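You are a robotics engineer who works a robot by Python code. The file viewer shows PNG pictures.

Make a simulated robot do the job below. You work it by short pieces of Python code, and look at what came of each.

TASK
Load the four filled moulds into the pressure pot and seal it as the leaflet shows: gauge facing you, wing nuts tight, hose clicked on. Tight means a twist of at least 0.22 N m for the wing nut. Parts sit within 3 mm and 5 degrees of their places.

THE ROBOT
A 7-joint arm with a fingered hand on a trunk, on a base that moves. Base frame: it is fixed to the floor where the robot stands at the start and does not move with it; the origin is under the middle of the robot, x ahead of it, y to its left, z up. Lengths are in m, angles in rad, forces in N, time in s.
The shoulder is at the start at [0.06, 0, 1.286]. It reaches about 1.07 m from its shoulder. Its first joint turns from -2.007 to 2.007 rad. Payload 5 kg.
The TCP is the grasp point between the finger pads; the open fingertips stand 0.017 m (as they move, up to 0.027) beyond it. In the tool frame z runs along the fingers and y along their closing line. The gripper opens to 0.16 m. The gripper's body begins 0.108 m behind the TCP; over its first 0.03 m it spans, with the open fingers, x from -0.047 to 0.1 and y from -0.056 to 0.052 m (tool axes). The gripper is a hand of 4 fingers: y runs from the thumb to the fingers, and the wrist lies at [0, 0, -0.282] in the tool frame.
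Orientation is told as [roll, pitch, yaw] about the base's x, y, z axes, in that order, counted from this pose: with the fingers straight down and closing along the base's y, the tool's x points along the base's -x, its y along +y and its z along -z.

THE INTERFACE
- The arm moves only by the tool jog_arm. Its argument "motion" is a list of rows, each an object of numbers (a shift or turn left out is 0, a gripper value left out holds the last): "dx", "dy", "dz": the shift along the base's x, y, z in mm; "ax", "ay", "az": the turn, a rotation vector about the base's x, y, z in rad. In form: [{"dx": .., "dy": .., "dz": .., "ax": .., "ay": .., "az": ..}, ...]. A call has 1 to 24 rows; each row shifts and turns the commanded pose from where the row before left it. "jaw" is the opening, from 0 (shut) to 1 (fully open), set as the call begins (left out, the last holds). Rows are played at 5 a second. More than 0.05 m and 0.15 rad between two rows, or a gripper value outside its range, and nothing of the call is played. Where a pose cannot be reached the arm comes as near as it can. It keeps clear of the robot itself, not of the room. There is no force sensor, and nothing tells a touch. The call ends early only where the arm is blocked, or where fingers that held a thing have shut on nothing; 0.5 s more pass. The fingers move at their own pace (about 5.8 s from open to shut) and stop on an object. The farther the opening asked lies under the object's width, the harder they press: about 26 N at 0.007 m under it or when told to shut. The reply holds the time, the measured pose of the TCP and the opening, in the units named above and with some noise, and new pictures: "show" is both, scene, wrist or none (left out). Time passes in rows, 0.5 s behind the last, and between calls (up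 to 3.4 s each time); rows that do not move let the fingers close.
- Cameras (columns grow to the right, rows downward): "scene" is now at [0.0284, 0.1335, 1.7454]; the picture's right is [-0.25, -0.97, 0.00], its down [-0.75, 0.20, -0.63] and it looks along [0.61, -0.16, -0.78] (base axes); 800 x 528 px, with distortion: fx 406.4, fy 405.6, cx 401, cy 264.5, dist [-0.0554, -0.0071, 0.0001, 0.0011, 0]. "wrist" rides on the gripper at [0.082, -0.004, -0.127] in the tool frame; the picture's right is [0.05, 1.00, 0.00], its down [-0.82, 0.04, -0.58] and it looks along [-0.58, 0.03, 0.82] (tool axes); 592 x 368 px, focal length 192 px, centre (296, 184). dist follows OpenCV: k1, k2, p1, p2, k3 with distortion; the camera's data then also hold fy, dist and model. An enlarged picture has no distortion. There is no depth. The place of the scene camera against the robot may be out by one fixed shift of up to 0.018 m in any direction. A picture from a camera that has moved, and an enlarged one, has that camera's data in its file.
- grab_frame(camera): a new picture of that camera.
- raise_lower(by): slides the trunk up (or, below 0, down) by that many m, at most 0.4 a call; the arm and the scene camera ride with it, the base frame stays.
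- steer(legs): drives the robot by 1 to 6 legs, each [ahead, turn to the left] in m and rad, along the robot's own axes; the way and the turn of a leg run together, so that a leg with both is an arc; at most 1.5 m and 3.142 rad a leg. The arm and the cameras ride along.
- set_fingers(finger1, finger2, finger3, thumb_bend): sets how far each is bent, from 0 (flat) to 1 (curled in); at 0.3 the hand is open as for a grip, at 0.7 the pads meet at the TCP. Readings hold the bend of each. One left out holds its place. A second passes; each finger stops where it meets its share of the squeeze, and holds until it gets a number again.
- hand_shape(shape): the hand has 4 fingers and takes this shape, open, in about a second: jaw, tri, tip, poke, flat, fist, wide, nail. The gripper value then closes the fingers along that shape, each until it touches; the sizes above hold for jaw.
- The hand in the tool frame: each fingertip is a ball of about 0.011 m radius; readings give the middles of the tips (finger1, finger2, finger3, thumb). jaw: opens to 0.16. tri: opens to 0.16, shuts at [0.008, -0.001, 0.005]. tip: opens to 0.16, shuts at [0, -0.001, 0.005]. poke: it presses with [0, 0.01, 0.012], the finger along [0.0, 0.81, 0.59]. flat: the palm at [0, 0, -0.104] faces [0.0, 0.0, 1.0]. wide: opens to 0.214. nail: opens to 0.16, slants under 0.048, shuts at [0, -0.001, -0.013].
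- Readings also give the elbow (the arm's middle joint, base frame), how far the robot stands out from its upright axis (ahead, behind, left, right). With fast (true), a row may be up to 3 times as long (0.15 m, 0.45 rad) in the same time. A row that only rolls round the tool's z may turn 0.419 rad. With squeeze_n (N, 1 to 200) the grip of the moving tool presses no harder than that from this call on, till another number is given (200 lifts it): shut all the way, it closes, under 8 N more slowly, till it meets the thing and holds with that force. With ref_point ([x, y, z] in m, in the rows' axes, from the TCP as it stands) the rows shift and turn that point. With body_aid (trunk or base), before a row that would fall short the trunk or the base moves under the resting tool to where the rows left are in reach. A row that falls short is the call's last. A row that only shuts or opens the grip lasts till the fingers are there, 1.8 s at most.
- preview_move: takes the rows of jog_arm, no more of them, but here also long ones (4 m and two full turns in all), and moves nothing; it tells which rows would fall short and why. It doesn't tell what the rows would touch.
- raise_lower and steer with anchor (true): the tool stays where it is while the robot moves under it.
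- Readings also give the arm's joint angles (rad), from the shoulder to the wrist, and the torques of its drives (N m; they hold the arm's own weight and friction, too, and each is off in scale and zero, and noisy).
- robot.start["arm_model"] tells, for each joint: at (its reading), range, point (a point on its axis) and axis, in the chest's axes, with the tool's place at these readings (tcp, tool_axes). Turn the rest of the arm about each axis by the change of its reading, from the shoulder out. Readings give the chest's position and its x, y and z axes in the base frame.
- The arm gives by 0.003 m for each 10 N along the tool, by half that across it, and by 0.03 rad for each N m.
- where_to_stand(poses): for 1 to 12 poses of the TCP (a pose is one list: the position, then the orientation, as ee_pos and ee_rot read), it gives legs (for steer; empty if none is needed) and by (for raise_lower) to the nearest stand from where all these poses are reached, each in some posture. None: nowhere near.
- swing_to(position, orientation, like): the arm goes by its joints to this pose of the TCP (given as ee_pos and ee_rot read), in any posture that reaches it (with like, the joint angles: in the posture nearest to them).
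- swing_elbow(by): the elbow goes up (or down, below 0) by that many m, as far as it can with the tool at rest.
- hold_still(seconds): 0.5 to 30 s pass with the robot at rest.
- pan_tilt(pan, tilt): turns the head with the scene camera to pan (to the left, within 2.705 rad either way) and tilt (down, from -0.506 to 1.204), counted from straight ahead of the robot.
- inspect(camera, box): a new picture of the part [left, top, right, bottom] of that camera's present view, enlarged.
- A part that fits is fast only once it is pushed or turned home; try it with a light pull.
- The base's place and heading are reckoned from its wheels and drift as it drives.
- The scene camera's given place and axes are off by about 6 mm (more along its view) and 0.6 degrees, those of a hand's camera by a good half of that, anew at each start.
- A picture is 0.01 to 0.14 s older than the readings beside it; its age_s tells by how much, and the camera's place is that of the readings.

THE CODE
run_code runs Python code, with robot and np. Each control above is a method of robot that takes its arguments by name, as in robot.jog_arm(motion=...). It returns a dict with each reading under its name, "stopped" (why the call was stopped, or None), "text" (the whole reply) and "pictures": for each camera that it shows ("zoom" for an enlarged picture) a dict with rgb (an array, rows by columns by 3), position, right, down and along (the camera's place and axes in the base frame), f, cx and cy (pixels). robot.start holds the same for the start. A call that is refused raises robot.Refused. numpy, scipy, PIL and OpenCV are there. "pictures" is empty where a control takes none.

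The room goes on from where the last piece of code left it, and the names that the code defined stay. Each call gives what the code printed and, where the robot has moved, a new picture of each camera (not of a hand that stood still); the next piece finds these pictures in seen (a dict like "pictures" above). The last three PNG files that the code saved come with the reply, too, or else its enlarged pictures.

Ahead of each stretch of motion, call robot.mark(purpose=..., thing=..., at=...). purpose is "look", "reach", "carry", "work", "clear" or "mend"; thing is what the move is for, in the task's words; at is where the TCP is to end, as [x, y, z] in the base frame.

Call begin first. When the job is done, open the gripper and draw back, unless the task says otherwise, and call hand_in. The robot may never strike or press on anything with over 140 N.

Request:
begin()

```text
The code runs in /workdir/runs/start0.
clock: 0.0
ee_pos: [0.3371, -0.3787, 1.0725]
ee_rot: [0.0, 0.001, 0.001]
gripper_width: 0.1601
shape: jaw
bend: [0.3, 0.3, 0.3, 0.3]
fingertips: [[0.03, 0.0903, 0.0068], [-0.0005, 0.0908, 0.0063], [-0.0306, 0.0892, 0.0073], [-0.0006, -0.0923, 0.0037]]
joint angles: [-0.051, 1.723, -1.833, 2.039, 0.689, 2.389, 1.845]
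joint torques: [-3.03, -19.14, -12.28, 0.78, -0.06, -0.06, -0.12]
elbow: [0.4459, -0.0193, 1.2376]
trunk travel left (down, up): [-0.895, 0.095]
robot x, y, heading: [0.0011, 0.0026, -0.001]
stands out: [0.52, 0.302, 0.345, 0.489]
chest position: [0.0006, -0.0009, 1.2858]
chest axes: [[1.0, 0.0, -0.0001], [0.0, 1.0, 0.0], [0.0001, 0.0, 1.0]]
head pan, tilt: [-0.255, 0.888]
at 0 s; pictures: scene, wrist
```

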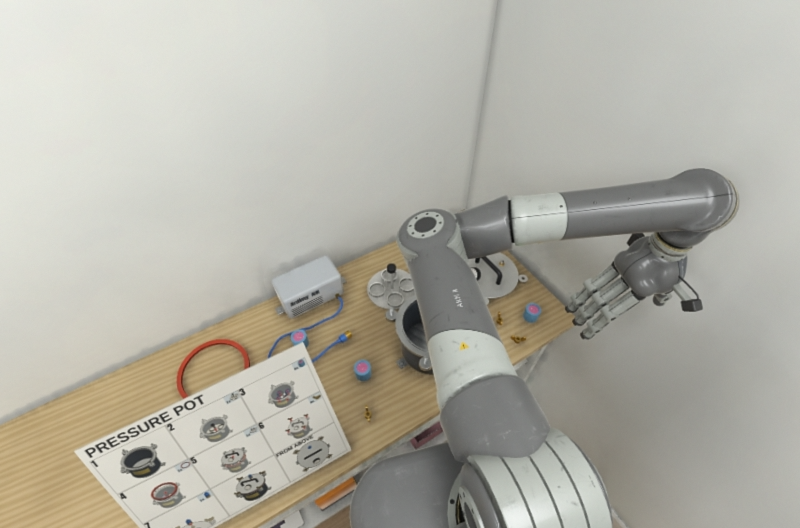

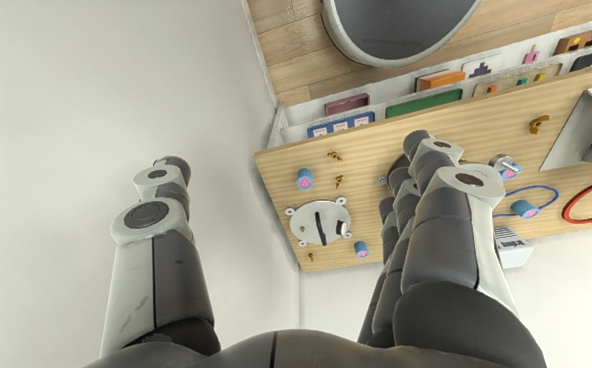

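```python
print(robot.start.keys())
print(robot.start['arm_model'])
from PIL import Image
def save(p,name): Image.fromarray(p['rgb']).save(name)
r=robot.inspect(camera='scene',box=[60,330,360,528]); save(r['pictures']['zoom'],'a.png')
print(r['text']); print({k:v for k,v in r['pictures']['zoom'].items() if k!='rgb'})
r=robot.inspect(camera='scene',box=[260,230,580,440]); save(r['pictures']['zoom'],'b.png')
r=robot.inspect(camera='wrist',box=[250,110,450,280]); save(r['pictures']['zoom'],'c.png')
```

```text
dict_keys(['stopped', 'text', 'clock', 'ee_pos', 'ee_rot', 'gripper_width', 'shape', 'bend', 'fingertips', 'joint angles', 'joint torques', 'elbow', 'trunk travel left (down, up)', 'robot x, y, heading', 'stands out', 'chest position', 'chest axes', 'head pan, tilt', 'pictures', 'arm_model'])
{'at': [-0.05009, 1.72264, -1.83329, 2.03837, 0.68906, 2.38883, 1.84534], 'range': [[-1.95477, 1.95477], [-0.31416, 2.70526], [-2.56563, 2.56563], [0.03491, 2.56563], [-2.86234, 2.86234], [-2.86234, 2.86234], [-3.00197, 3.00197]], 'point': [[0.0599, 0.0, -0.0999], [0.0599, 0.0, 0.0001], [0.1745, 0.0058, -0.0175], [0.4453, -0.0188, -0.0483], [0.4356, -0.1452, -0.0117], [0.3376, -0.3808, 0.0678], [0.3376, -0.3808, -0.0022]], 'axis': [[0.0001, 0.0, -1.0], [-0.0501, 0.9987, 0.0], [0.9873, 0.0496, -0.1512], [-0.1328, -0.2666, -0.9546], [-0.3667, -0.8816, 0.2972], [0.2347, -0.8336, -0.5001], [0.0, -0.0001, -1.0]], 'slides': [False, False, False, False, False, False, False], 'tcp': [0.3376, -0.3809, -0.2139], 'tool_axes': [[-1.0, 0.0, 0.0], [0.0, 1.0, -0.0001], [0.0, -0.0001, -1.0]]}
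2.34 times; it has an f, cx and cy of its own
{'position': array([0.0284, 0.1335, 1.7454]), 'right': array([-0.2525, -0.9676,  0.    ]), 'down': array([-0.7508,  0.1959, -0.6307]), 'along': array([ 0.6103, -0.1592, -0.776 ]), 'f': 949.8, 'cx': 887.0, 'cy': -153.8, 'age_s': 0.023}
at 0 s; pictures: a.png, b.png, c.png
```

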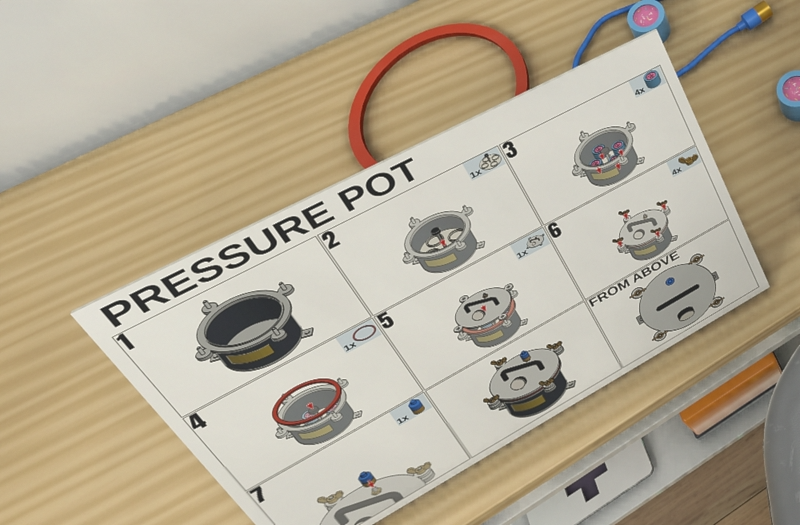

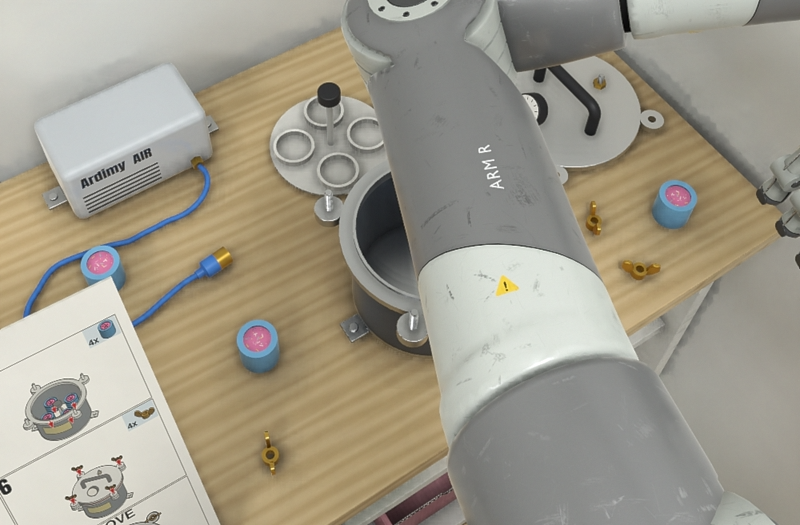

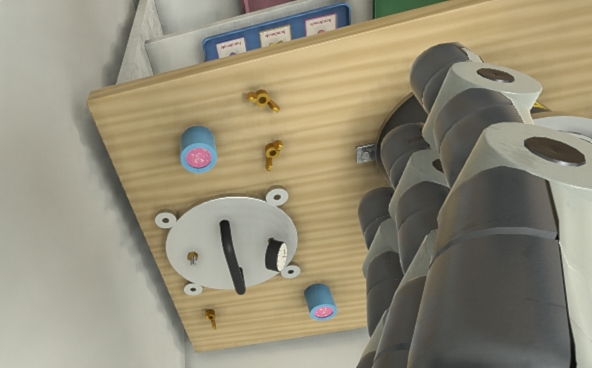

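```python
robot.mark(purpose='look',thing='leaflet',at=[0.3371,-0.3787,1.0725])
r=robot.pan_tilt(pan=0.6,tilt=1.1); print(r['text'])
```

```text
clock: 1.6
ee_pos: [0.3371, -0.3787, 1.0725]
ee_rot: [0.0, 0.001, 0.001]
gripper_width: 0.1601
shape: jaw
bend: [0.3, 0.3, 0.3, 0.3]
fingertips: [[0.03, 0.0903, 0.0068], [-0.0005, 0.0908, 0.0063], [-0.0306, 0.0892, 0.0073], [-0.0006, -0.0923, 0.0037]]
joint angles: [-0.051, 1.723, -1.833, 2.039, 0.689, 2.389, 1.845]
joint torques: [-3.12, -19.29, -11.88, 0.93, -0.14, -0.15, -0.14]
elbow: [0.4459, -0.0193, 1.2376]
trunk travel left (down, up): [-0.895, 0.095]
robot x, y, heading: [0.0011, 0.0026, -0.001]
stands out: [0.52, 0.302, 0.345, 0.489]
chest position: [0.0006, -0.0009, 1.2858]
chest axes: [[1.0, 0.0, -0.0001], [0.0, 1.0, 0.0], [0.0001, 0.0, 1.0]]
head pan, tilt: [0.599, 1.098]
at 2 s; pictures: scene, wrist
```

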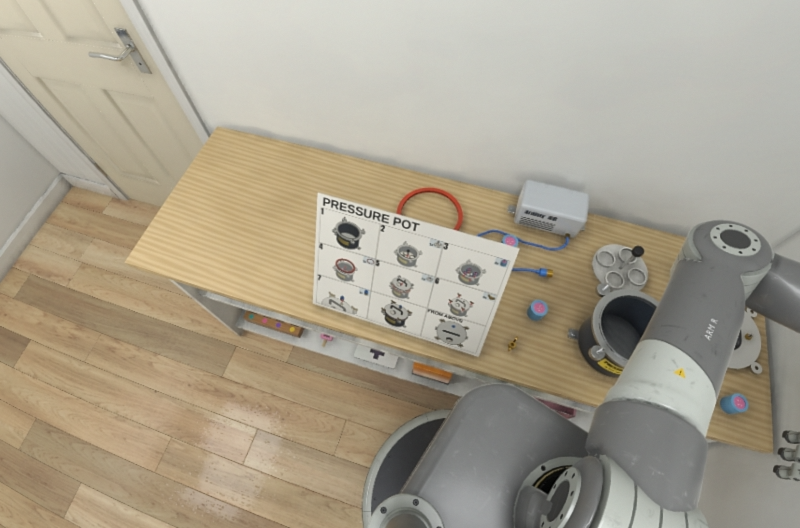

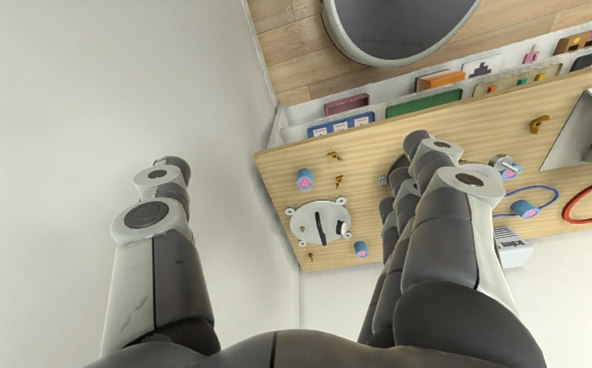

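```python
def zoom(cam,box,name=None):
    r=robot.inspect(camera=cam,box=[int(b) for b in box]); p=r['pictures']['zoom']
    if name: save(p,name)
    return p
S1=seen['scene']; W0=seen['wrist']; S0=robot.start['pictures']['scene']
zoom('scene',[310,200,443,288],'a.png');zoom('scene',[400,235,533,323],'b.png');zoom('scene',[305,255,438,343],'c.png')
```

```text
at 2 s; pictures: a.png, b.png, c.png
```

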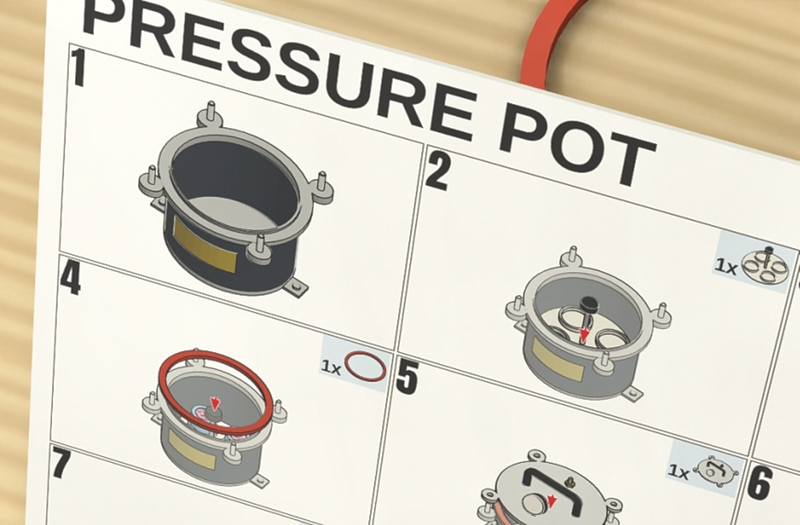

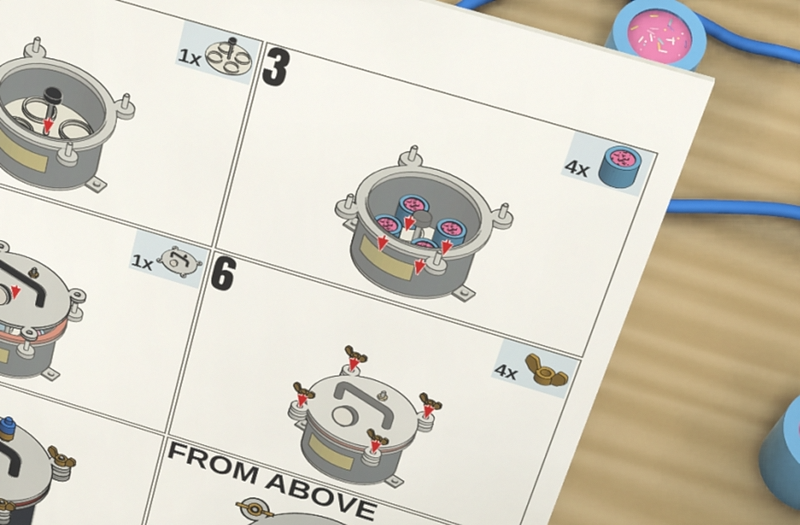

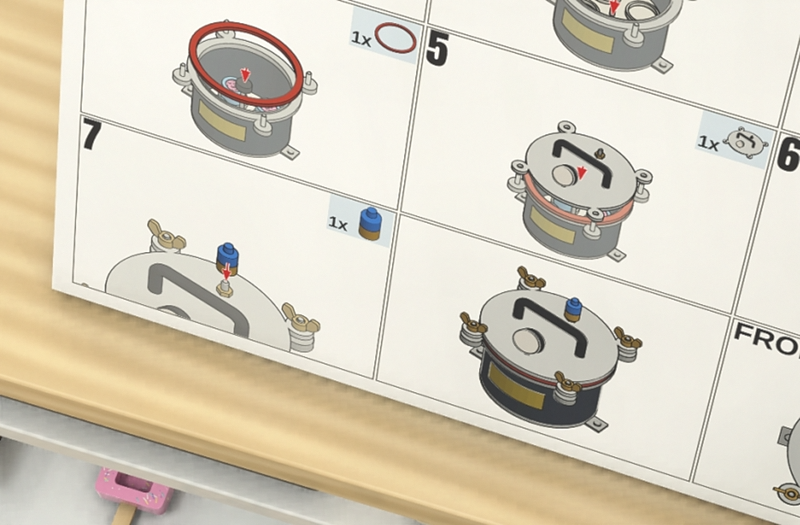

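```python
zoom('scene',[400,285,510,358],'a.png');Z1a=zoom('scene',[560,235,760,385],'b.png');Z1b=zoom('scene',[470,180,640,360],'c.png')
```

```text
at 2 s; pictures: a.png, b.png, c.png
```

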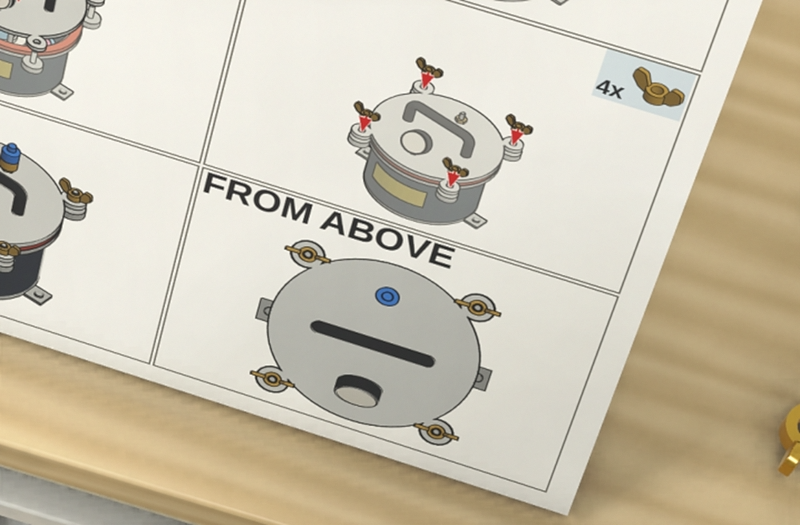

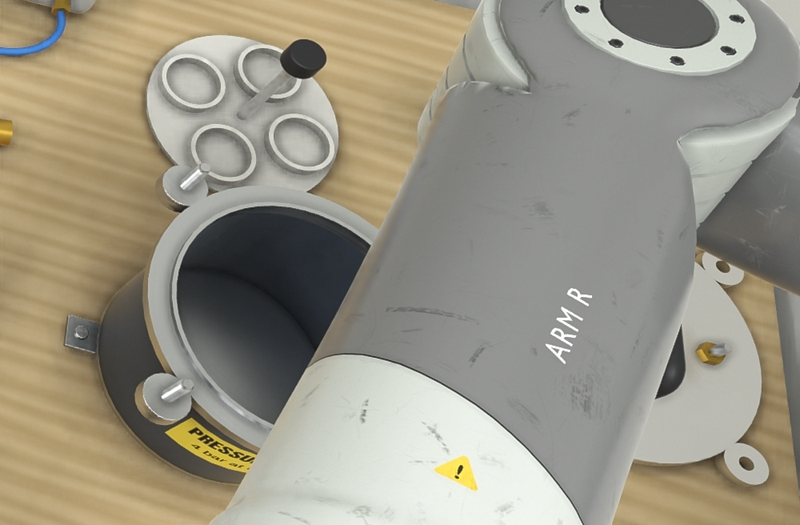

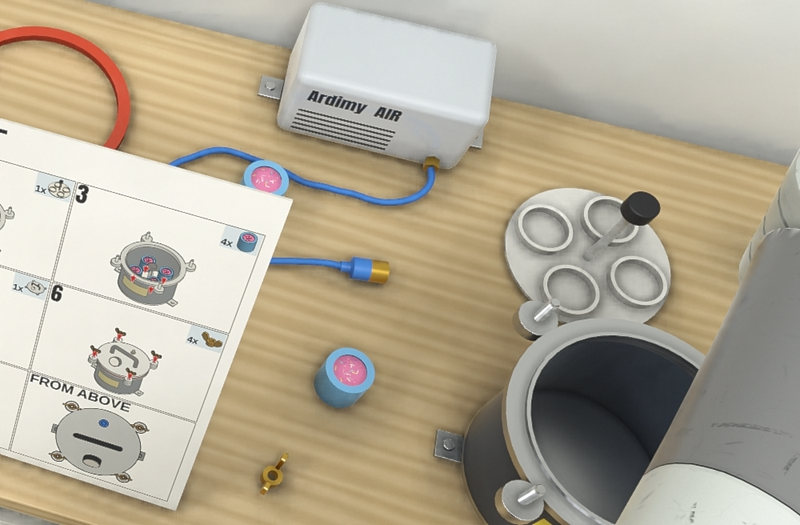

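```python
import cv2
from scipy.spatial.transform import Rotation as Rot
from scipy.optimize import least_squares
np.set_printoptions(precision=4,suppress=True,linewidth=150)
for p in (S0,S1,W0): print({k:v for k,v in p.items() if k!='rgb'})
def ray(p,u,v):
    fx=p['f']; fy=p.get('fy',fx)
    x=(u-p['cx'])/fx; y=(v-p['cy'])/fy
    if p.get('dist') is not None:
        K=np.array([[fx,0,p['cx']],[0,fy,p['cy']],[0,0,1.]])
        x,y=cv2.undistortPoints(np.array([[[u,v]]],float),K,np.array(p['dist'],float))[0,0]
    d=x*np.array(p['right'])+y*np.array(p['down'])+np.array(p['along'])
    return np.array(p['position'],float),d/np.linalg.norm(d)
def proj(p,X):
    X=np.atleast_2d(np.array(X,float))-np.array(p['position'])
    z=X@np.array(p['along']); x=X@np.array(p['right'])/z; y=X@np.array(p['down'])/z
    if p.get('dist') is not None:
        k1,k2,p1,p2,k3=p['dist']; r2=x*x+y*y; s=1+k1*r2+k2*r2**2+k3*r2**3
        x,y=x*s+2*p1*x*y+p2*(r2+2*x*x), y*s+p1*(r2+2*y*y)+2*p2*x*y
    return np.stack([p['f']*x+p['cx'],p.get('fy',p['f'])*y+p['cy']],1)
def onz(p,u,v,z):
    o,d=ray(p,u,v); return o+d*(z-o[2])/d[2]
def tri(*obs):
    A=np.zeros((3,3));b=np.zeros(3);R=[]
    for p,u,v in obs:
        o,d=ray(p,u,v);M=np.eye(3)-np.outer(d,d);A+=M;b+=M@o;R.append((o,M))
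    X=np.linalg.solve(A,b); return X,[round(float(np.linalg.norm(M@(X-o))),4) for o,M in R]
ZW0=zoom('wrist',[250,130,390,280],'a.png'); ZW1=zoom('wrist',[470,90,592,270],'b.png'); Z1c=zoom('scene',[680,300,800,470],'c.png')
```

```text
{'position': array([0.0284, 0.1335, 1.7454]), 'right': array([-0.2525, -0.9676,  0.    ]), 'down': array([-0.7508,  0.1959, -0.6307]), 'along': array([ 0.6103, -0.1592, -0.776 ]), 'f': 406.4, 'cx': 401.0, 'cy': 264.5, 'fy': 405.6, 'dist': array([-0.0554, -0.0071,  0.0001,  0.0011,  0.    ]), 'model': 'radial', 'age_s': 0.023}
{'position': array([0.0013, 0.1982, 1.728 ]), 'right': array([ 0.5635, -0.8261, -0.0001]), 'down': array([-0.7355, -0.5017, -0.4554]), 'along': array([ 0.3761,  0.2567, -0.8903]), 'f': 406.4, 'cx': 401.0, 'cy': 264.5, 'fy': 405.6, 'dist': array([-0.0554, -0.0071,  0.0001,  0.0011,  0.    ]), 'model': 'radial', 'age_s': 0.021}
{'position': array([ 0.255 , -0.3847,  1.1983]), 'right': array([-0.0524,  0.9987,  0.0005]), 'down': array([0.8156, 0.0425, 0.5771]), 'along': array([ 0.5763,  0.0306, -0.8167]), 'f': 192.2, 'cx': 296.0, 'cy': 184.0, 'age_s': 0.05}
at 2 s; pictures: a.png, b.png, c.png
```

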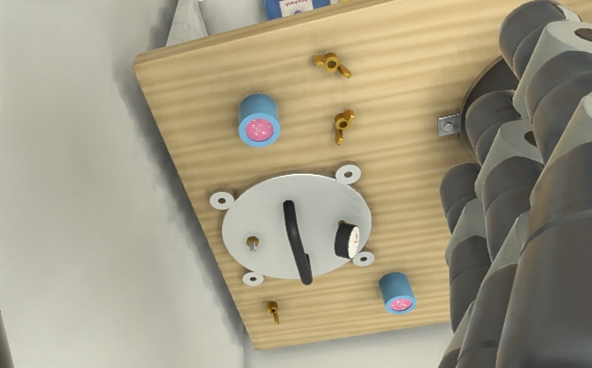

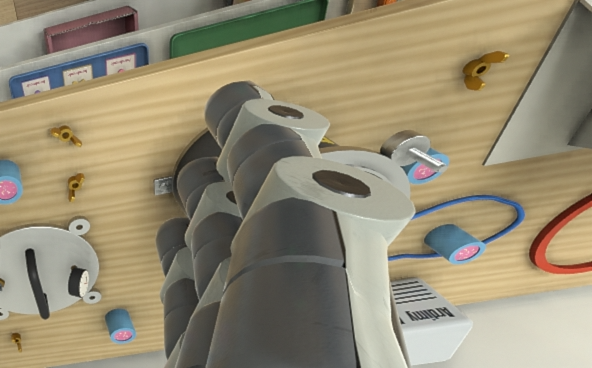

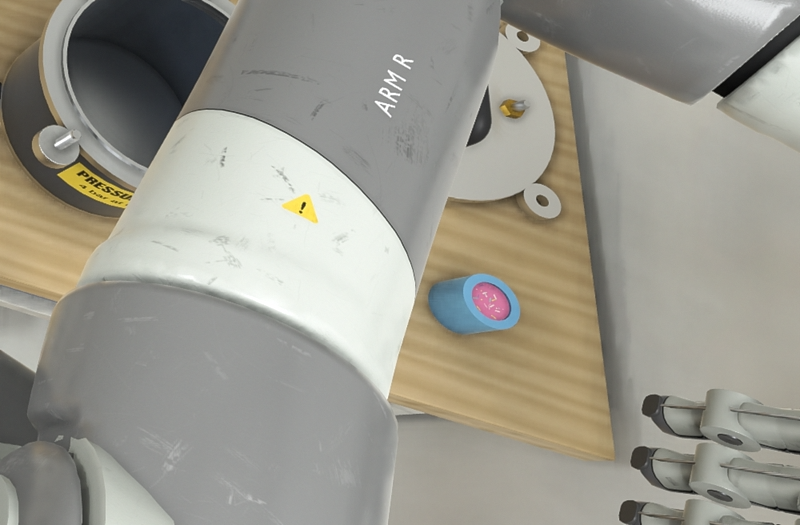

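```python
print('corner',tri((Z1c,614,460),(ZW0,133,62)))
print('mouldR top',tri((Z1c,492,302),(ZW0,259,130)))
print('lid ear',tri((Z1c,542,201),(ZW0,221,201)))
print('lid ear2',tri((Z1c,524,36),(ZW0,253,279)))
print('nipple',tri((Z1c,524,105),(ZW0,253,250)))
print('nut L',tri((Z1b,273,474),(ZW1,481,69)))
print('mould L',tri((Z1b,350,369),(ZW1,425,168)))
print('mould L2',tri((Z1b,266,178),(ZW1,466,253)))
print('stud top FL',tri((Z1b,540,490),(ZW1,441,163)))
print('stud base FL',tri((Z1b,521,500),(ZW1,412,151)))
```

```text
corner (array([ 0.4624, -0.4707,  0.8049]), [0.0039, 0.0039])
mouldR top (array([ 0.5108, -0.3511,  0.8359]), [0.0033, 0.0033])
lid ear (array([ 0.6329, -0.3843,  0.8057]), [0.0036, 0.0036])
lid ear2 (array([ 0.7726, -0.3386,  0.8061]), [0.0054, 0.0054])
nipple (array([ 0.6964, -0.3439,  0.8218]), [0.0043, 0.0043])
nut L (array([0.3629, 0.1312, 0.7967]), [0.0052, 0.0052])
mould L (array([0.4677, 0.1218, 0.8232]), [0.0059, 0.0059])
mould L2 (array([0.5912, 0.2649, 0.8252]), [0.0064, 0.0064])
stud top FL (array([ 0.4022, -0.0168,  0.9337]), [0.0062, 0.0062])
stud base FL (array([ 0.4033, -0.0156,  0.9078]), [0.004, 0.004])
at 2 s; pictures: none, as the robot has not moved
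```

```python
def ortho(p,z,x0,x1,y0,y1,res=0.001,grid=0.1):
    xs=np.arange(x1,x0,-res); ys=np.arange(y1,y0,-res)
    XX,YY=np.meshgrid(xs,ys,indexing='ij')
    uv=proj(p,np.stack([XX.ravel(),YY.ravel(),np.full(XX.size,z)],1)).astype(np.float32)
    im=cv2.remap(p['rgb'],uv[:,0].reshape(XX.shape),uv[:,1].reshape(XX.shape),cv2.INTER_CUBIC)
    im=np.ascontiguousarray(im)
    if grid:
        for x in np.arange(np.ceil(x0/grid)*grid,x1,grid):
            r=int(round((x1-x)/res)); cv2.line(im,(0,r),(im.shape[1],r),(0,120,0),1); cv2.putText(im,'%.2f'%x,(2,r-2),0,0.4,(0,0,0),1)
        for y in np.arange(np.ceil(y0/grid)*grid,y1,grid):
            c=int(round((y1-y)/res)); cv2.line(im,(c,0),(c,im.shape[0]),(0,120,0),1); cv2.putText(im,'%.2f'%y,(c+2,12),0,0.4,(0,0,0),1)
    return im
Image.fromarray(ortho(S1,0.795,0.1,1.0,-0.6,0.8,0.0012)).save('a.png')
Image.fromarray(ortho(W0,0.795,0.1,1.0,-0.6,0.8,0.0012)).save('b.png')
for uv in [(318,193),(519,247),(479,357),(313,305)]: print(onz(S1,*uv,0.795))
print('leaflet top right',tri((S1,519,247),(S0,302,343)),'top left',tri((S1,318,193),(S0,75,451)),'bot right',tri((S1,479,357),(S0,351,450)))
```

```text
[0.4515 0.7918 0.795 ]
[0.6146 0.2385 0.795 ]
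[0.2979 0.1818 0.795 ]
[0.1806 0.583  0.795 ]
leaflet top right (array([0.4263, 0.2235, 1.0738]), [0.0051, 0.0051]) top left (array([0.3205, 0.62  , 1.0604]), [0.0032, 0.0032]) bot right (array([0.2837, 0.1805, 0.8292]), [0.0037, 0.0037])
at 2 s; pictures: a.png, b.png
```

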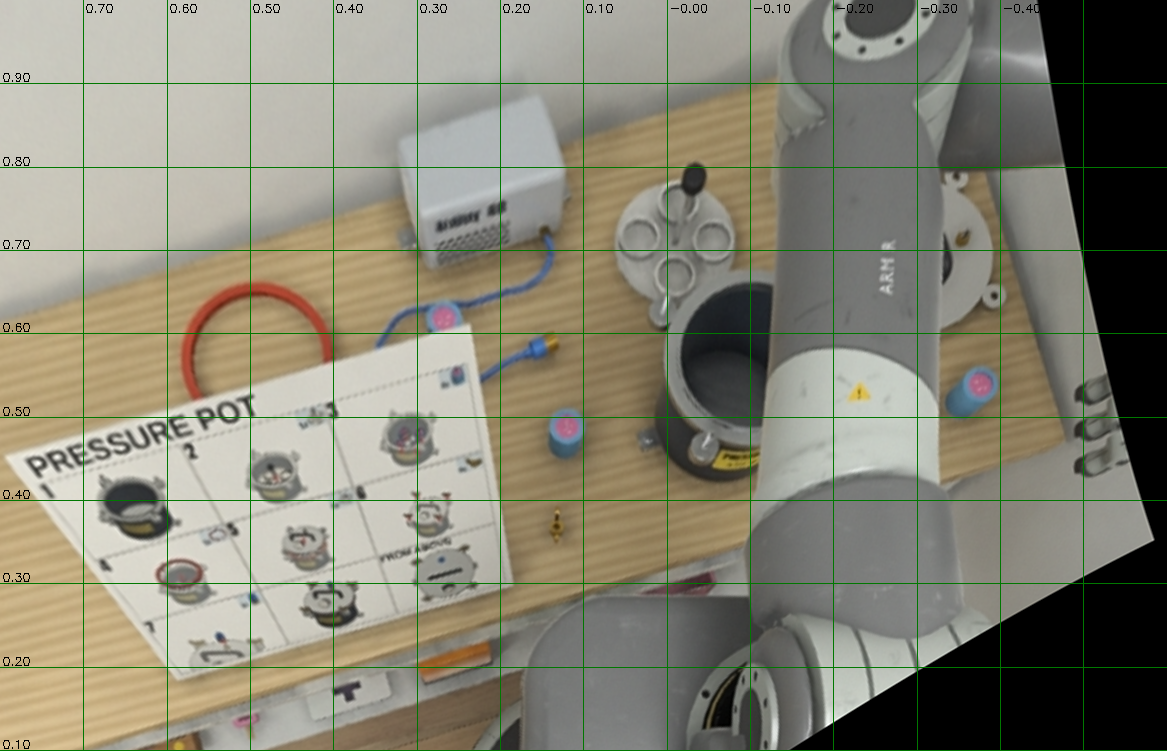

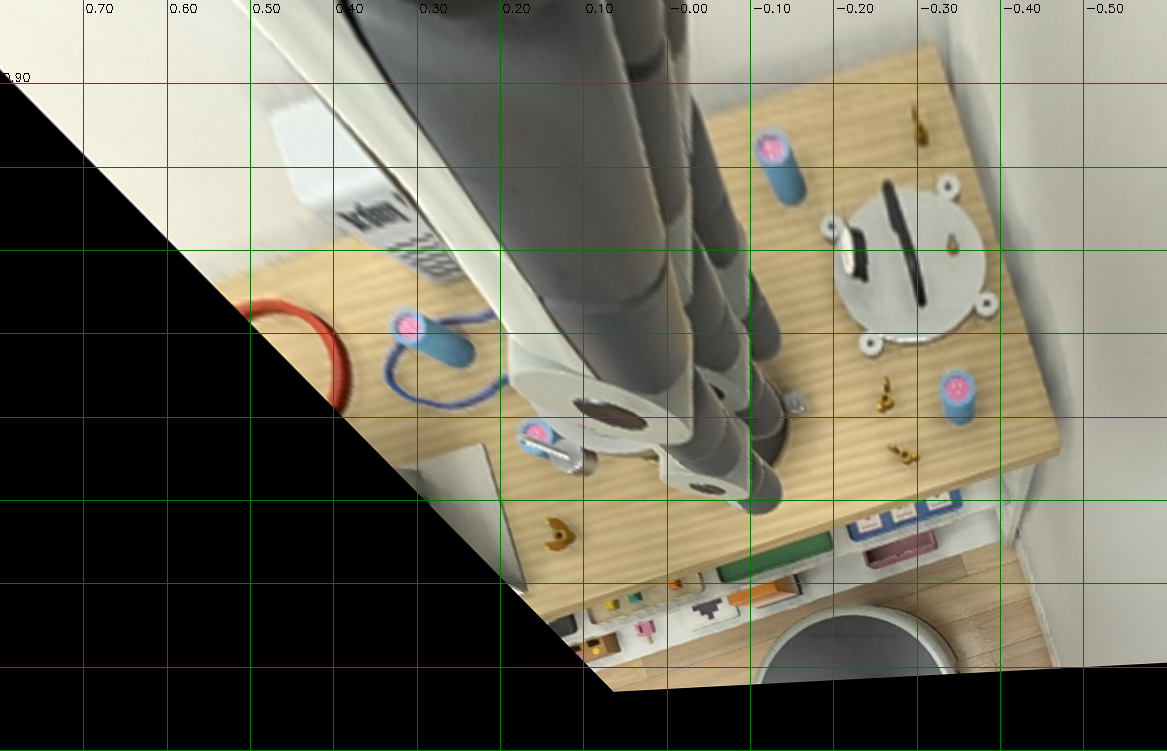

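```python
Z1g=zoom('scene',[365,165,498,253]); Z1r=zoom('scene',[555,228,688,316]); Z1p=zoom('scene',[555,285,700,381]); Z1h=zoom('scene',[470,215,603,303]); Z1m=zoom('scene',[470,280,603,368])
robot.mark(purpose='look',thing='pressure pot',at=[0.3371,-0.3787,1.0725])
r=robot.pan_tilt(pan=-0.35,tilt=1.0); S2=r['pictures']['scene']
Z2h=zoom('scene',[510,170,700,310],'a.png')
Z2r=zoom('scene',[300,200,433,288],'b.png')
save(Z1r,'c.png')
```

```text
at 3 s; pictures: scene, wrist, a.png, b.png, c.png
```

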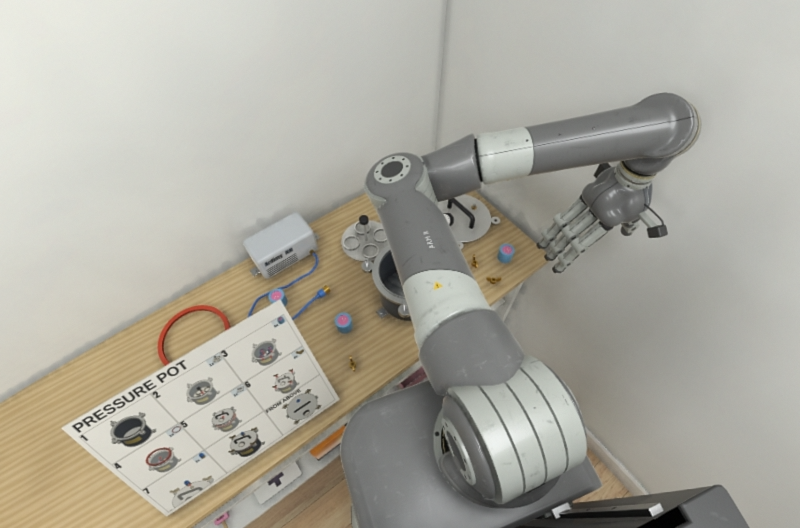

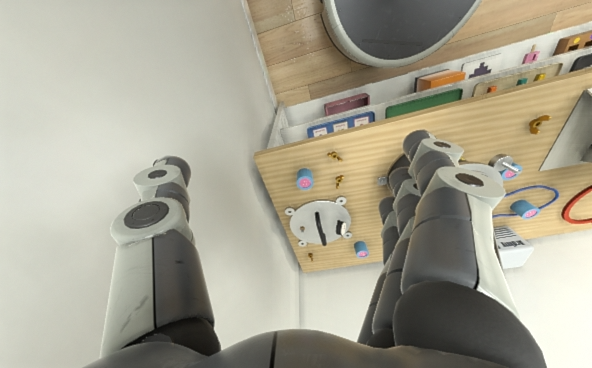

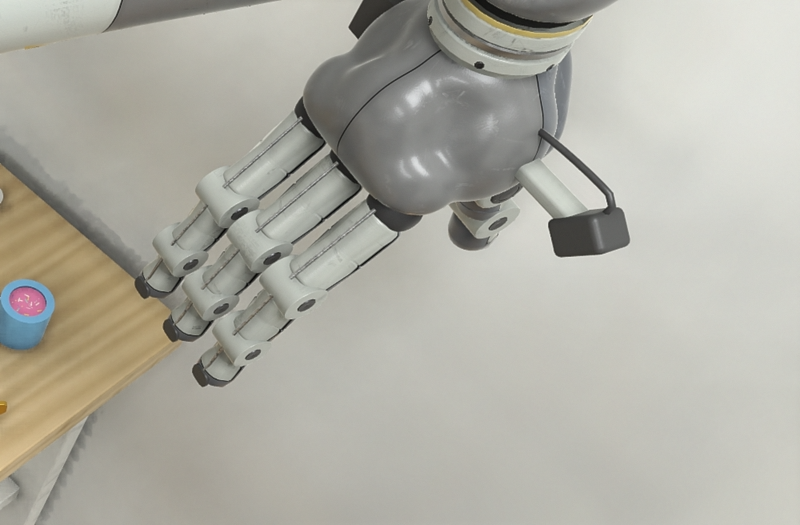

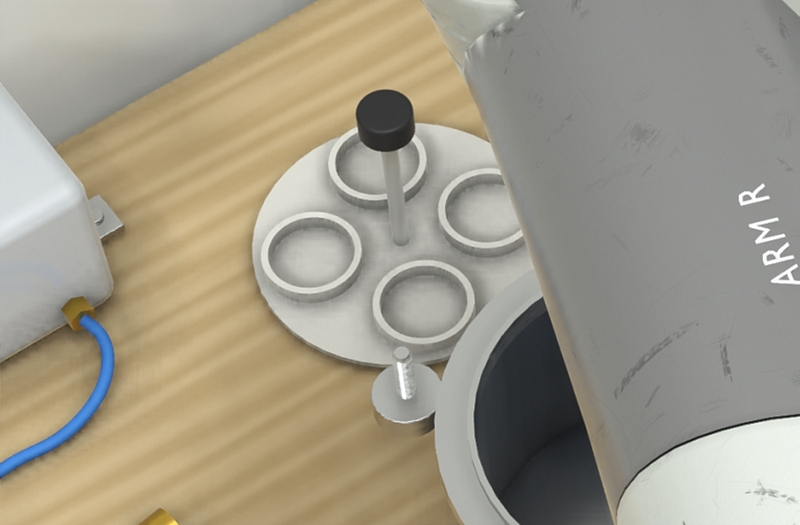

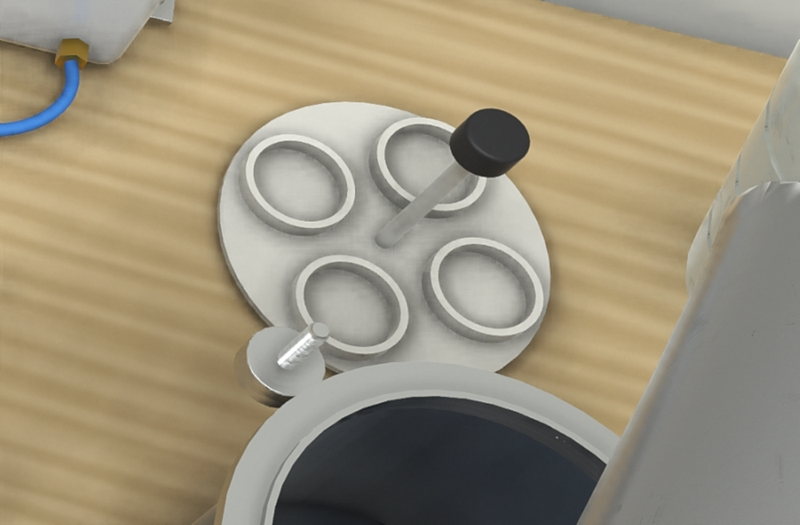

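```python
R0=np.diag([-1.,1,-1])
def Rof(rpy): return Rot.from_euler('xyz',rpy).as_matrix()@R0
def rpyof(R): return Rot.from_matrix(R@R0.T).as_euler('xyz')
st=robot.start
P=np.array(st['ee_pos']); R=Rof(st['ee_rot'])
for a,b in [((307,305),(341,183)),((252,353),(286,112))]:
    X,e=tri((Z2h,*a),(ZW1,*b)); print(R.T@(X-P),e)
def onx_tool(p,u,v,x,P,R):
    o,d=ray(p,u,v); o=R.T@(o-P); d=R.T@d; return o+d*(x-o[0])/d[0]
for uv in [(341,183),(286,112)]: print('f1',onx_tool(ZW1,*uv,0.041,P,R))
for uv in [(146,215),(157,174)]: print('th',onx_tool(W0,*uv,0.012,P,R))
# rack
for uv in [(298,182),(428,165),(352,306),(485,287),(384,241)]: print(onz(Z1r,*uv,0.80))
for uv in [(311,252),(377,163),(424,302),(489,209),(401,240)]: print(onz(Z2r,*uv,0.80))
for z in (0.87,0.88,0.89,0.9): print(onz(Z1r,495,138,z),onz(Z2r,385,111,z))
am=st['arm_model']; q0=np.array(am['at']); AX=np.array(am['axis']); PT=np.array(am['point']); QR=np.array(am['range'])
CH=np.array(st['chest position'])
def fk(q,ch=None):
    ch=CH if ch is None else ch
    Rm=np.eye(3); t=np.zeros(3); pts=[]
    for i in range(7):
        pts.append(Rm@PT[i]+t+ch)
        Ri=Rot.from_rotvec(AX[i]/np.linalg.norm(AX[i])*(q[i]-q0[i])).as_matrix()
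        t=Rm@(PT[i]-Ri@PT[i])+t; Rm=Rm@Ri
    return Rm@np.array(am['tcp'])+t+ch, Rm@np.array(am['tool_axes']).T, np.array(pts)
def ik(P,R,qi,q3=None,ch=None):
    def f(q):
        p,r,_=fk(q,ch); e=[*(p-P)*5,*Rot.from_matrix(r@R.T).as_rotvec()]
        e.append(0.05*(q[2]-(qi[2] if q3 is None else q3))); return e
    s=least_squares(f,np.clip(qi,QR[:,0]+1e-3,QR[:,1]-1e-3),bounds=(QR[:,0],QR[:,1])); return s.x,np.linalg.norm(s.fun[:6])
for Pt in [(0.71,-0.01,1.0),(0.495,-0.065,0.85),(0.495,-0.065,1.0)]:
  for q3 in (0.0,0.8):
    for qi in ([0,1,q3,1.5,-1,1.5,0],[0,1,q3,1.5,1,-1.5,0],[0,1,q3,1.5,1,1.5,0],[0,1,q3,1.5,-1,-1.5,0]):
        q,e=ik(np.array(Pt),Rof([0,0,0]),np.array(qi,float))
        if e<1e-3: print(Pt,q,fk(q)[2][3])
```

```text
[ 0.0468  0.0585 -0.0682] [0.0001, 0.0001]
[ 0.0449  0.0736 -0.0305] [0.0005, 0.0005]
f1 [ 0.041   0.069  -0.0589]
f1 [ 0.041   0.0809 -0.0221]
th [ 0.012  -0.0756 -0.0579]
th [ 0.012  -0.0912 -0.0218]
[0.711  0.0329 0.8   ]
[ 0.7528 -0.0129  0.8   ]
[ 0.6649 -0.0099  0.8   ]
[ 0.7072 -0.0554  0.8   ]
[ 0.704  -0.0101  0.8   ]
[0.7   0.028 0.8  ]
[ 0.7406 -0.0176  0.8   ]
[ 0.6537 -0.0139  0.8   ]
[ 0.695  -0.0602  0.8   ]
[ 0.692  -0.0146  0.8   ]
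[ 0.7248 -0.0159  0.87  ] [ 0.7142 -0.0191  0.87  ]
[ 0.7164 -0.0134  0.88  ] [ 0.7062 -0.0174  0.88  ]
[ 0.708  -0.0109  0.89  ] [ 0.6981 -0.0157  0.89  ]
[ 0.6995 -0.0084  0.9   ] [ 0.6901 -0.014   0.9   ]
(0.71, -0.01, 1.0) [ 0.014   0.8757  0.      1.3912 -0.2732  1.0222 -1.8583] [ 0.3829 -0.0053  1.5033]
(0.71, -0.01, 1.0) [ 0.014   0.8757  0.      1.3912 -0.2732  1.0222 -1.8583] [ 0.3829 -0.0053  1.5033]
(0.71, -0.01, 1.0) [ 0.014   0.8757  0.      1.3912 -0.2732  1.0222 -1.8583] [ 0.3829 -0.0053  1.5033]
(0.71, -0.01, 1.0) [ 0.0107  0.8757 -0.0053  1.3909 -2.8623 -1.0227  1.8268] [ 0.3829 -0.0045  1.5033]
(0.71, -0.01, 1.0) [ 0.4954  1.046   0.8     1.3913 -1.1398  1.2256 -1.4481] [ 0.3807 -0.1416  1.4559]
(0.71, -0.01, 1.0) [ 0.4954  1.046   0.8     1.3913 -1.1398  1.2256 -1.4481] [ 0.3807 -0.1416  1.4559]
(0.71, -0.01, 1.0) [ 0.4954  1.046   0.8     1.3913 -1.1398  1.2256 -1.4481] [ 0.3807 -0.1416  1.4559]
(0.495, -0.065, 0.85) [ 0.1463  0.8606  0.      2.0728 -0.0596  0.2405 -1.778 ] [ 0.3762 -0.0474  1.5081]
(0.495, -0.065, 0.85) [ 0.092   0.8619 -0.0597  2.0727 -2.8623 -0.2461  1.2892] [ 0.3783 -0.0325  1.5078]
(0.495, -0.065, 0.85) [ 0.1463  0.8606  0.      2.0728 -0.0596  0.2405 -1.778 ] [ 0.3762 -0.0474  1.5081]
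(0.495, -0.065, 0.85) [ 0.092   0.8619 -0.0597  2.0727 -2.8623 -0.2461  1.2892] [ 0.3783 -0.0325  1.5078]
(0.495, -0.065, 0.85) [ 0.8656  1.1279  0.8     2.0729 -1.6748  0.8265 -0.8128] [ 0.3164 -0.2577  1.4268]
(0.495, -0.065, 0.85) [ 0.8656  1.1279  0.8     2.0729 -1.6748  0.8265 -0.8128] [ 0.3164 -0.2577  1.4268]
(0.495, -0.065, 0.85) [ 0.8656  1.1279  0.8     2.0729 -1.6748  0.8265 -0.8128] [ 0.3164 -0.2577  1.4268]
(0.495, -0.065, 1.0) [ 0.1463  0.4906  0.      2.1549 -0.1465  0.575  -1.8641] [ 0.2753 -0.0325  1.6085]
(0.495, -0.065, 1.0) [ 0.0311  0.4942 -0.1309  2.1546 -2.8623 -0.5798  1.4573] [ 0.2783 -0.0128  1.6079]
(0.495, -0.065, 1.0) [ 0.1463  0.4906  0.      2.1549 -0.1465  0.575  -1.8641] [ 0.2753 -0.0325  1.6085]
(0.495, -0.065, 1.0) [ 0.0311  0.4942 -0.1309  2.1546 -2.8623 -0.5798  1.4573] [ 0.2783 -0.0128  1.6079]
(0.495, -0.065, 1.0) [ 0.8357  0.6552  0.8     2.155  -0.9949  0.7642 -1.2397] [ 0.2543 -0.1729  1.5759]
(0.495, -0.065, 1.0) [ 0.8357  0.6552  0.8     2.155  -0.9949  0.7642 -1.2397] [ 0.2543 -0.1729  1.5759]
(0.495, -0.065, 1.0) [ 0.8357  0.6552  0.8     2.155  -0.9949  0.7642 -1.2397] [ 0.2543 -0.1729  1.5759]
at 3 s; pictures: none, as the robot has not moved
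```

```python
TH=0.265
FW=np.array([np.cos(TH),np.sin(TH),0]); LT=np.array([-np.sin(TH),np.cos(TH),0])
Pt=np.array([0.695,-0.012,0.99]); Rt=Rof([0,0,np.radians(-55)])
qg,e=ik(Pt,Rt,np.array([0.5,1.05,0.9,1.4,-1.1,1.2,-0.5])); print(qg,e)
for s in np.linspace(0,1,11):
    p,r,pts=fk(q0+(qg-q0)*s); print(round(s,1),p,'lat',round(p@LT,3),'z-axis',r[:,2],'wrist',pts[5],round(pts[5]@LT,3),'elbow',pts[3])
```

```text
[ 0.5706  1.0853  0.9     1.4569 -1.2643  1.2406 -0.4171] 8.690163952127746e-12
0.0 [ 0.3382 -0.3818  1.0719] lat -0.457 z-axis [ 0.     -0.0001 -1.    ] wrist [ 0.3382 -0.3817  1.3536] -0.457 elbow [ 0.4459 -0.0197  1.2375]
0.1 [ 0.2622 -0.3284  0.9981] lat -0.386 z-axis [-0.2082  0.325  -0.9225] wrist [ 0.3208 -0.4199  1.258 ] -0.489 elbow [ 0.4453 -0.0449  1.2514]
0.2 [ 0.2088 -0.2626  0.9576] lat -0.308 z-axis [-0.3792  0.5811 -0.7201] wrist [ 0.3156 -0.4262  1.1605] -0.494 elbow [ 0.4431 -0.0672  1.2654]
0.3 [ 0.177  -0.2064  0.9396] lat -0.246 z-axis [-0.5373  0.6997 -0.4709] wrist [ 0.3283 -0.4035  1.0723] -0.475 elbow [ 0.4398 -0.0866  1.2802]
0.4 [ 0.1659 -0.1694  0.9275] lat -0.207 z-axis [-0.6931  0.6684 -0.2699] wrist [ 0.3611 -0.3577  1.0036] -0.44 elbow [ 0.4355 -0.1033  1.2967]
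0.5 [ 0.1788 -0.1488  0.909 ] lat -0.19 z-axis [-0.8296  0.5239 -0.1931] wrist [ 0.4125 -0.2964  0.9634] -0.394 elbow [ 0.4303 -0.1177  1.3153]
0.6 [ 0.2223 -0.1349  0.8818] lat -0.188 z-axis [-0.9049  0.3302 -0.2687] wrist [ 0.4772 -0.228   0.9575] -0.345 elbow [ 0.4238 -0.1302  1.3365]
0.7 [ 0.3019 -0.1176  0.8566] lat -0.193 z-axis [-0.8708  0.1513 -0.4678] wrist [ 0.5472 -0.1603  0.9884] -0.298 elbow [ 0.4155 -0.141   1.3604]
0.8 [ 0.4166 -0.0906  0.8531] lat -0.197 z-axis [-0.6975  0.0309 -0.7159] wrist [ 0.6131 -0.0993  1.0548] -0.256 elbow [ 0.405  -0.1506  1.3867]
0.9 [ 0.5547 -0.0538  0.8927] lat -0.197 z-axis [-0.3915 -0.0162 -0.92  ] wrist [ 0.6651 -0.0492  1.1518] -0.222 elbow [ 0.3916 -0.1589  1.415 ]
1.0 [ 0.695 -0.012  0.99 ] lat -0.194 z-axis [ 0.  0. -1.] wrist [ 0.6951 -0.0119  1.2717] -0.194 elbow [ 0.3749 -0.1658  1.4447]
at 3 s; pictures: none, as the robot has not moved
```

```python
for uv in [(276,103),(263,55),(249,2)]:
    X=onz(W0,*uv,0); print(X,X@LT)
X=onz(S2,590,430,0);print(X,X@LT)
LOG=[]
cur={}
def upd(r):
    cur.update({k:v for k,v in r.items() if k not in('pictures',)}); 
    cur['P']=np.array(r['ee_pos']); cur['R']=Rof(r['ee_rot']); cur['q']=np.array(r['joint angles'])
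    LOG.append(dict(cur)); return r
def show(r=None):
    print('t',cur['clock'],'P',cur['P'],'rpy',np.degrees(cur['ee_rot']).round(1),'w',cur['gripper_width'],'stopped',cur['stopped'])
    print(' q',cur['q'],'tau',np.array(cur['joint torques']),'bend',cur['bend'],'tips',cur['fingertips'],'chest',cur['chest position'])
upd(r)
CMD={'P':cur['P'].copy(),'R':Rof([0,0,0])}
def rows_for(way,step=0.03,astep=0.12,P=None,R=None,ease=True):
    P=CMD['P'].copy() if P is None else P; R=CMD['R'].copy() if R is None else R; rows=[]
    for w in way:
        P2=np.array(w[0],float); R2=R if w[1] is None else w[1]; s=w[2] if len(w)>2 else step
        a_=w[3] if len(w)>3 else astep
        rv=Rot.from_matrix(R2@R.T).as_rotvec(); d=P2-P
        n=max(1,int(np.ceil(max(np.linalg.norm(d)/s,np.linalg.norm(rv)/a_)-1e-6)))
        for i in range(n): rows.append(dict(zip(('dx','dy','dz','ax','ay','az'),[float(x) for x in (*(d/n*1000),*(rv/n))])))
        P,R=P2,R2
    return rows,P,R
def go(way,step=0.03,astep=0.12,**kw):
    rows,P,R=rows_for(way,step,astep)
    for i in range(0,len(rows),24):
        r=robot.jog_arm(motion=rows[i:i+24],**(kw if i==0 else {})); upd(r)
        if r['stopped']:
            print('STOPPED',r['text']); CMD['P']=cur['P'].copy(); CMD['R']=cur['R'].copy(); return r
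    CMD['P'],CMD['R']=P,R
    show(); print(' err mm',(cur['P']-P)*1000,'deg',np.degrees(Rot.from_matrix(cur['R']@R.T).as_rotvec()).round(2)); return r
def prev(way,step=0.03,astep=0.12):
    rows,P,R=rows_for(way,step,astep)
    if len(rows)>24: rows,P,R=rows_for([w[:2] for w in way],0.2,0.6)
    print(robot.preview_move(motion=rows)['text'])
def Ry(deg): return Rof([0,0,np.radians(deg)])
prev([((0.46,-0.21,1.07),Ry(-20))])
```

```text
[ 0.5241 -0.4878  0.    ] -0.6080771382008983
[ 0.2927 -0.5533  0.    ] -0.6106269106992201
[ 0.094  -0.6078  0.    ] -0.611232641544106
[ 0.039 -0.703  0.   ] -0.6886342820447094
Traceback (most recent call last):
  File "code11", line 13, in <module>
    upd(r)
    ~~~^^^
  File "code11", line 7, in upd
    cur.update({k:v for k,v in r.items() if k not in('pictures',)});
                               ^^^^^^^
AttributeError: 'numpy.ndarray' object has no attribute 'items'. Did you mean: 'item'?
at 3 s; pictures: none, as the robot has not moved
```

```python
upd(robot.start)
CMD={'P':cur['P'].copy(),'R':Rof([0,0,0])}
def rows_for(way,step=0.03,astep=0.12,P=None,R=None):
    P=CMD['P'].copy() if P is None else P; R=CMD['R'].copy() if R is None else R; rows=[]
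    for w in way:
        P2=np.array(w[0],float); R2=R if w[1] is None else w[1]; s=w[2] if len(w)>2 else step
        a_=w[3] if len(w)>3 else astep
        rv=Rot.from_matrix(R2@R.T).as_rotvec(); d=P2-P
        n=max(1,int(np.ceil(max(np.linalg.norm(d)/s,np.linalg.norm(rv)/a_)-1e-6)))
        for i in range(n): rows.append(dict(zip(('dx','dy','dz','ax','ay','az'),[float(x) for x in (*(d/n*1000),*(rv/n))])))
        P,R=P2,R2
    return rows,P,R
def go(way,step=0.03,astep=0.12,**kw):
    rows,P,R=rows_for(way,step,astep)
    for i in range(0,len(rows),24):
        r=robot.jog_arm(motion=rows[i:i+24],**(kw if i==0 else {})); upd(r)
        if r['stopped']:
            print('STOPPED',r['text']); CMD['P']=cur['P'].copy(); CMD['R']=cur['R'].copy(); raise RuntimeError('stopped')
    CMD['P'],CMD['R']=P,R
    show(); print(' err mm',(cur['P']-P)*1000,'deg',np.degrees(Rot.from_matrix(cur['R']@R.T).as_rotvec()).round(2)); return r
def prev(way,step=0.03,astep=0.12):
    rows,P,R=rows_for(way,step,astep)
    if len(rows)>24: rows,P,R=rows_for([w[:2] for w in way],0.2,0.6)
    print(robot.preview_move(motion=rows)['text'])
def Ry(deg): return Rof([0,0,np.radians(deg)])
prev([((0.46,-0.21,1.07),Ry(-20))])
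rr=robot.grab_frame(camera='wrist'); print(rr.keys(), rr['text'])
```

```text
every row is in reach
fingertips at the last pose, as now bent (base frame): [[0.463, -0.117, 1.062], [0.492, -0.128, 1.062], [0.52, -0.138, 1.062], [0.429, -0.299, 1.065]]
dict_keys(['stopped', 'text', 'taken', 'pictures']) taken
at 3 s; pictures: scene, wrist
```

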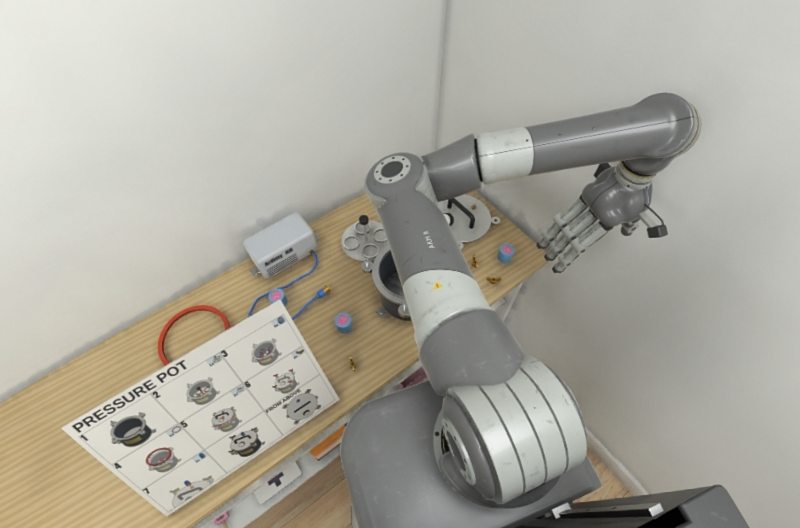

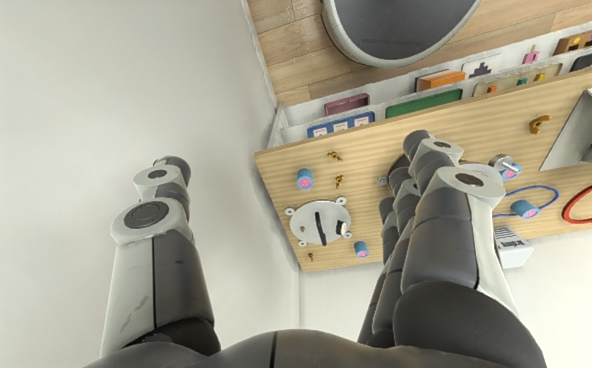

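```python
def tag(p,cam):
    p['cam']=cam; p['P']=cur['P'].copy(); p['R']=cur['R'].copy(); p['Pc']=CMD['P'].copy(); p['Rc']=CMD['R'].copy(); p['tips']=np.array(cur['fingertips']); p['t']=cur['clock']; return p
def zoom(cam,box,name=None):
    r=robot.inspect(camera=cam,box=[int(round(b)) for b in box]); p=tag(r['pictures']['zoom'],cam)
    if name: save(p,name)
    return p
def grab(cam,name=None):
    p=tag(robot.grab_frame(camera=cam)['pictures'][cam],cam)
    if name: save(p,name)
    return p
for p in (W0,ZW0,ZW1): tag(p,'wrist')
for p in (S0,S1,S2,Z1a,Z1b,Z1c,Z1g,Z1r,Z1p,Z1h,Z1m,Z2h,Z2r): tag(p,'scene')
robot.mark(purpose='reach',thing='rack',at=[0.695,-0.012,0.895])
upd(robot.hand_shape(shape='tip')); show()
go([((0.48,-0.21,1.07),Ry(-20))],step=0.035,jaw=0.33);
```

```text
t 4.1 P [ 0.3371 -0.3787  1.0725] rpy [0.  0.1 0.1] w 0.1601 stopped None
 q [-0.051  1.723 -1.833  2.039  0.689  2.389  1.845] tau [ -2.86 -19.35 -12.29   0.71  -0.06  -0.1   -0.11] bend [0.06, 0.3, 0.06, 0.25] tips [[0.0308, 0.1179, -0.0101], [-0.0005, 0.0908, 0.0063], [-0.0306, 0.1181, -0.0088], [0.0004, -0.0931, 0.0038]] chest [0.0006, -0.001, 1.2858]
t 6.0 P [ 0.4797 -0.2136  1.0719] rpy [ -0.2  -0.2 -20.2] w 0.0659 stopped None
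 q [-0.497  1.815 -1.894  2.042  0.614  2.569  2.538] tau [ -2.98 -19.33 -11.47   2.     0.05  -0.08  -0.1 ] bend [0.01, 0.56, 0.01, 0.51] tips [[0.0299, 0.1244, -0.0148], [-0.0006, 0.0388, 0.0059], [-0.0297, 0.1251, -0.0144], [0.0004, -0.0503, 0.0051]] chest [-0.0005, -0.0008, 1.2876]
 err mm [-0.3 -3.6  1.9] deg [-0.22 -0.1  -0.23]
at 6 s; pictures: scene, wrist
```

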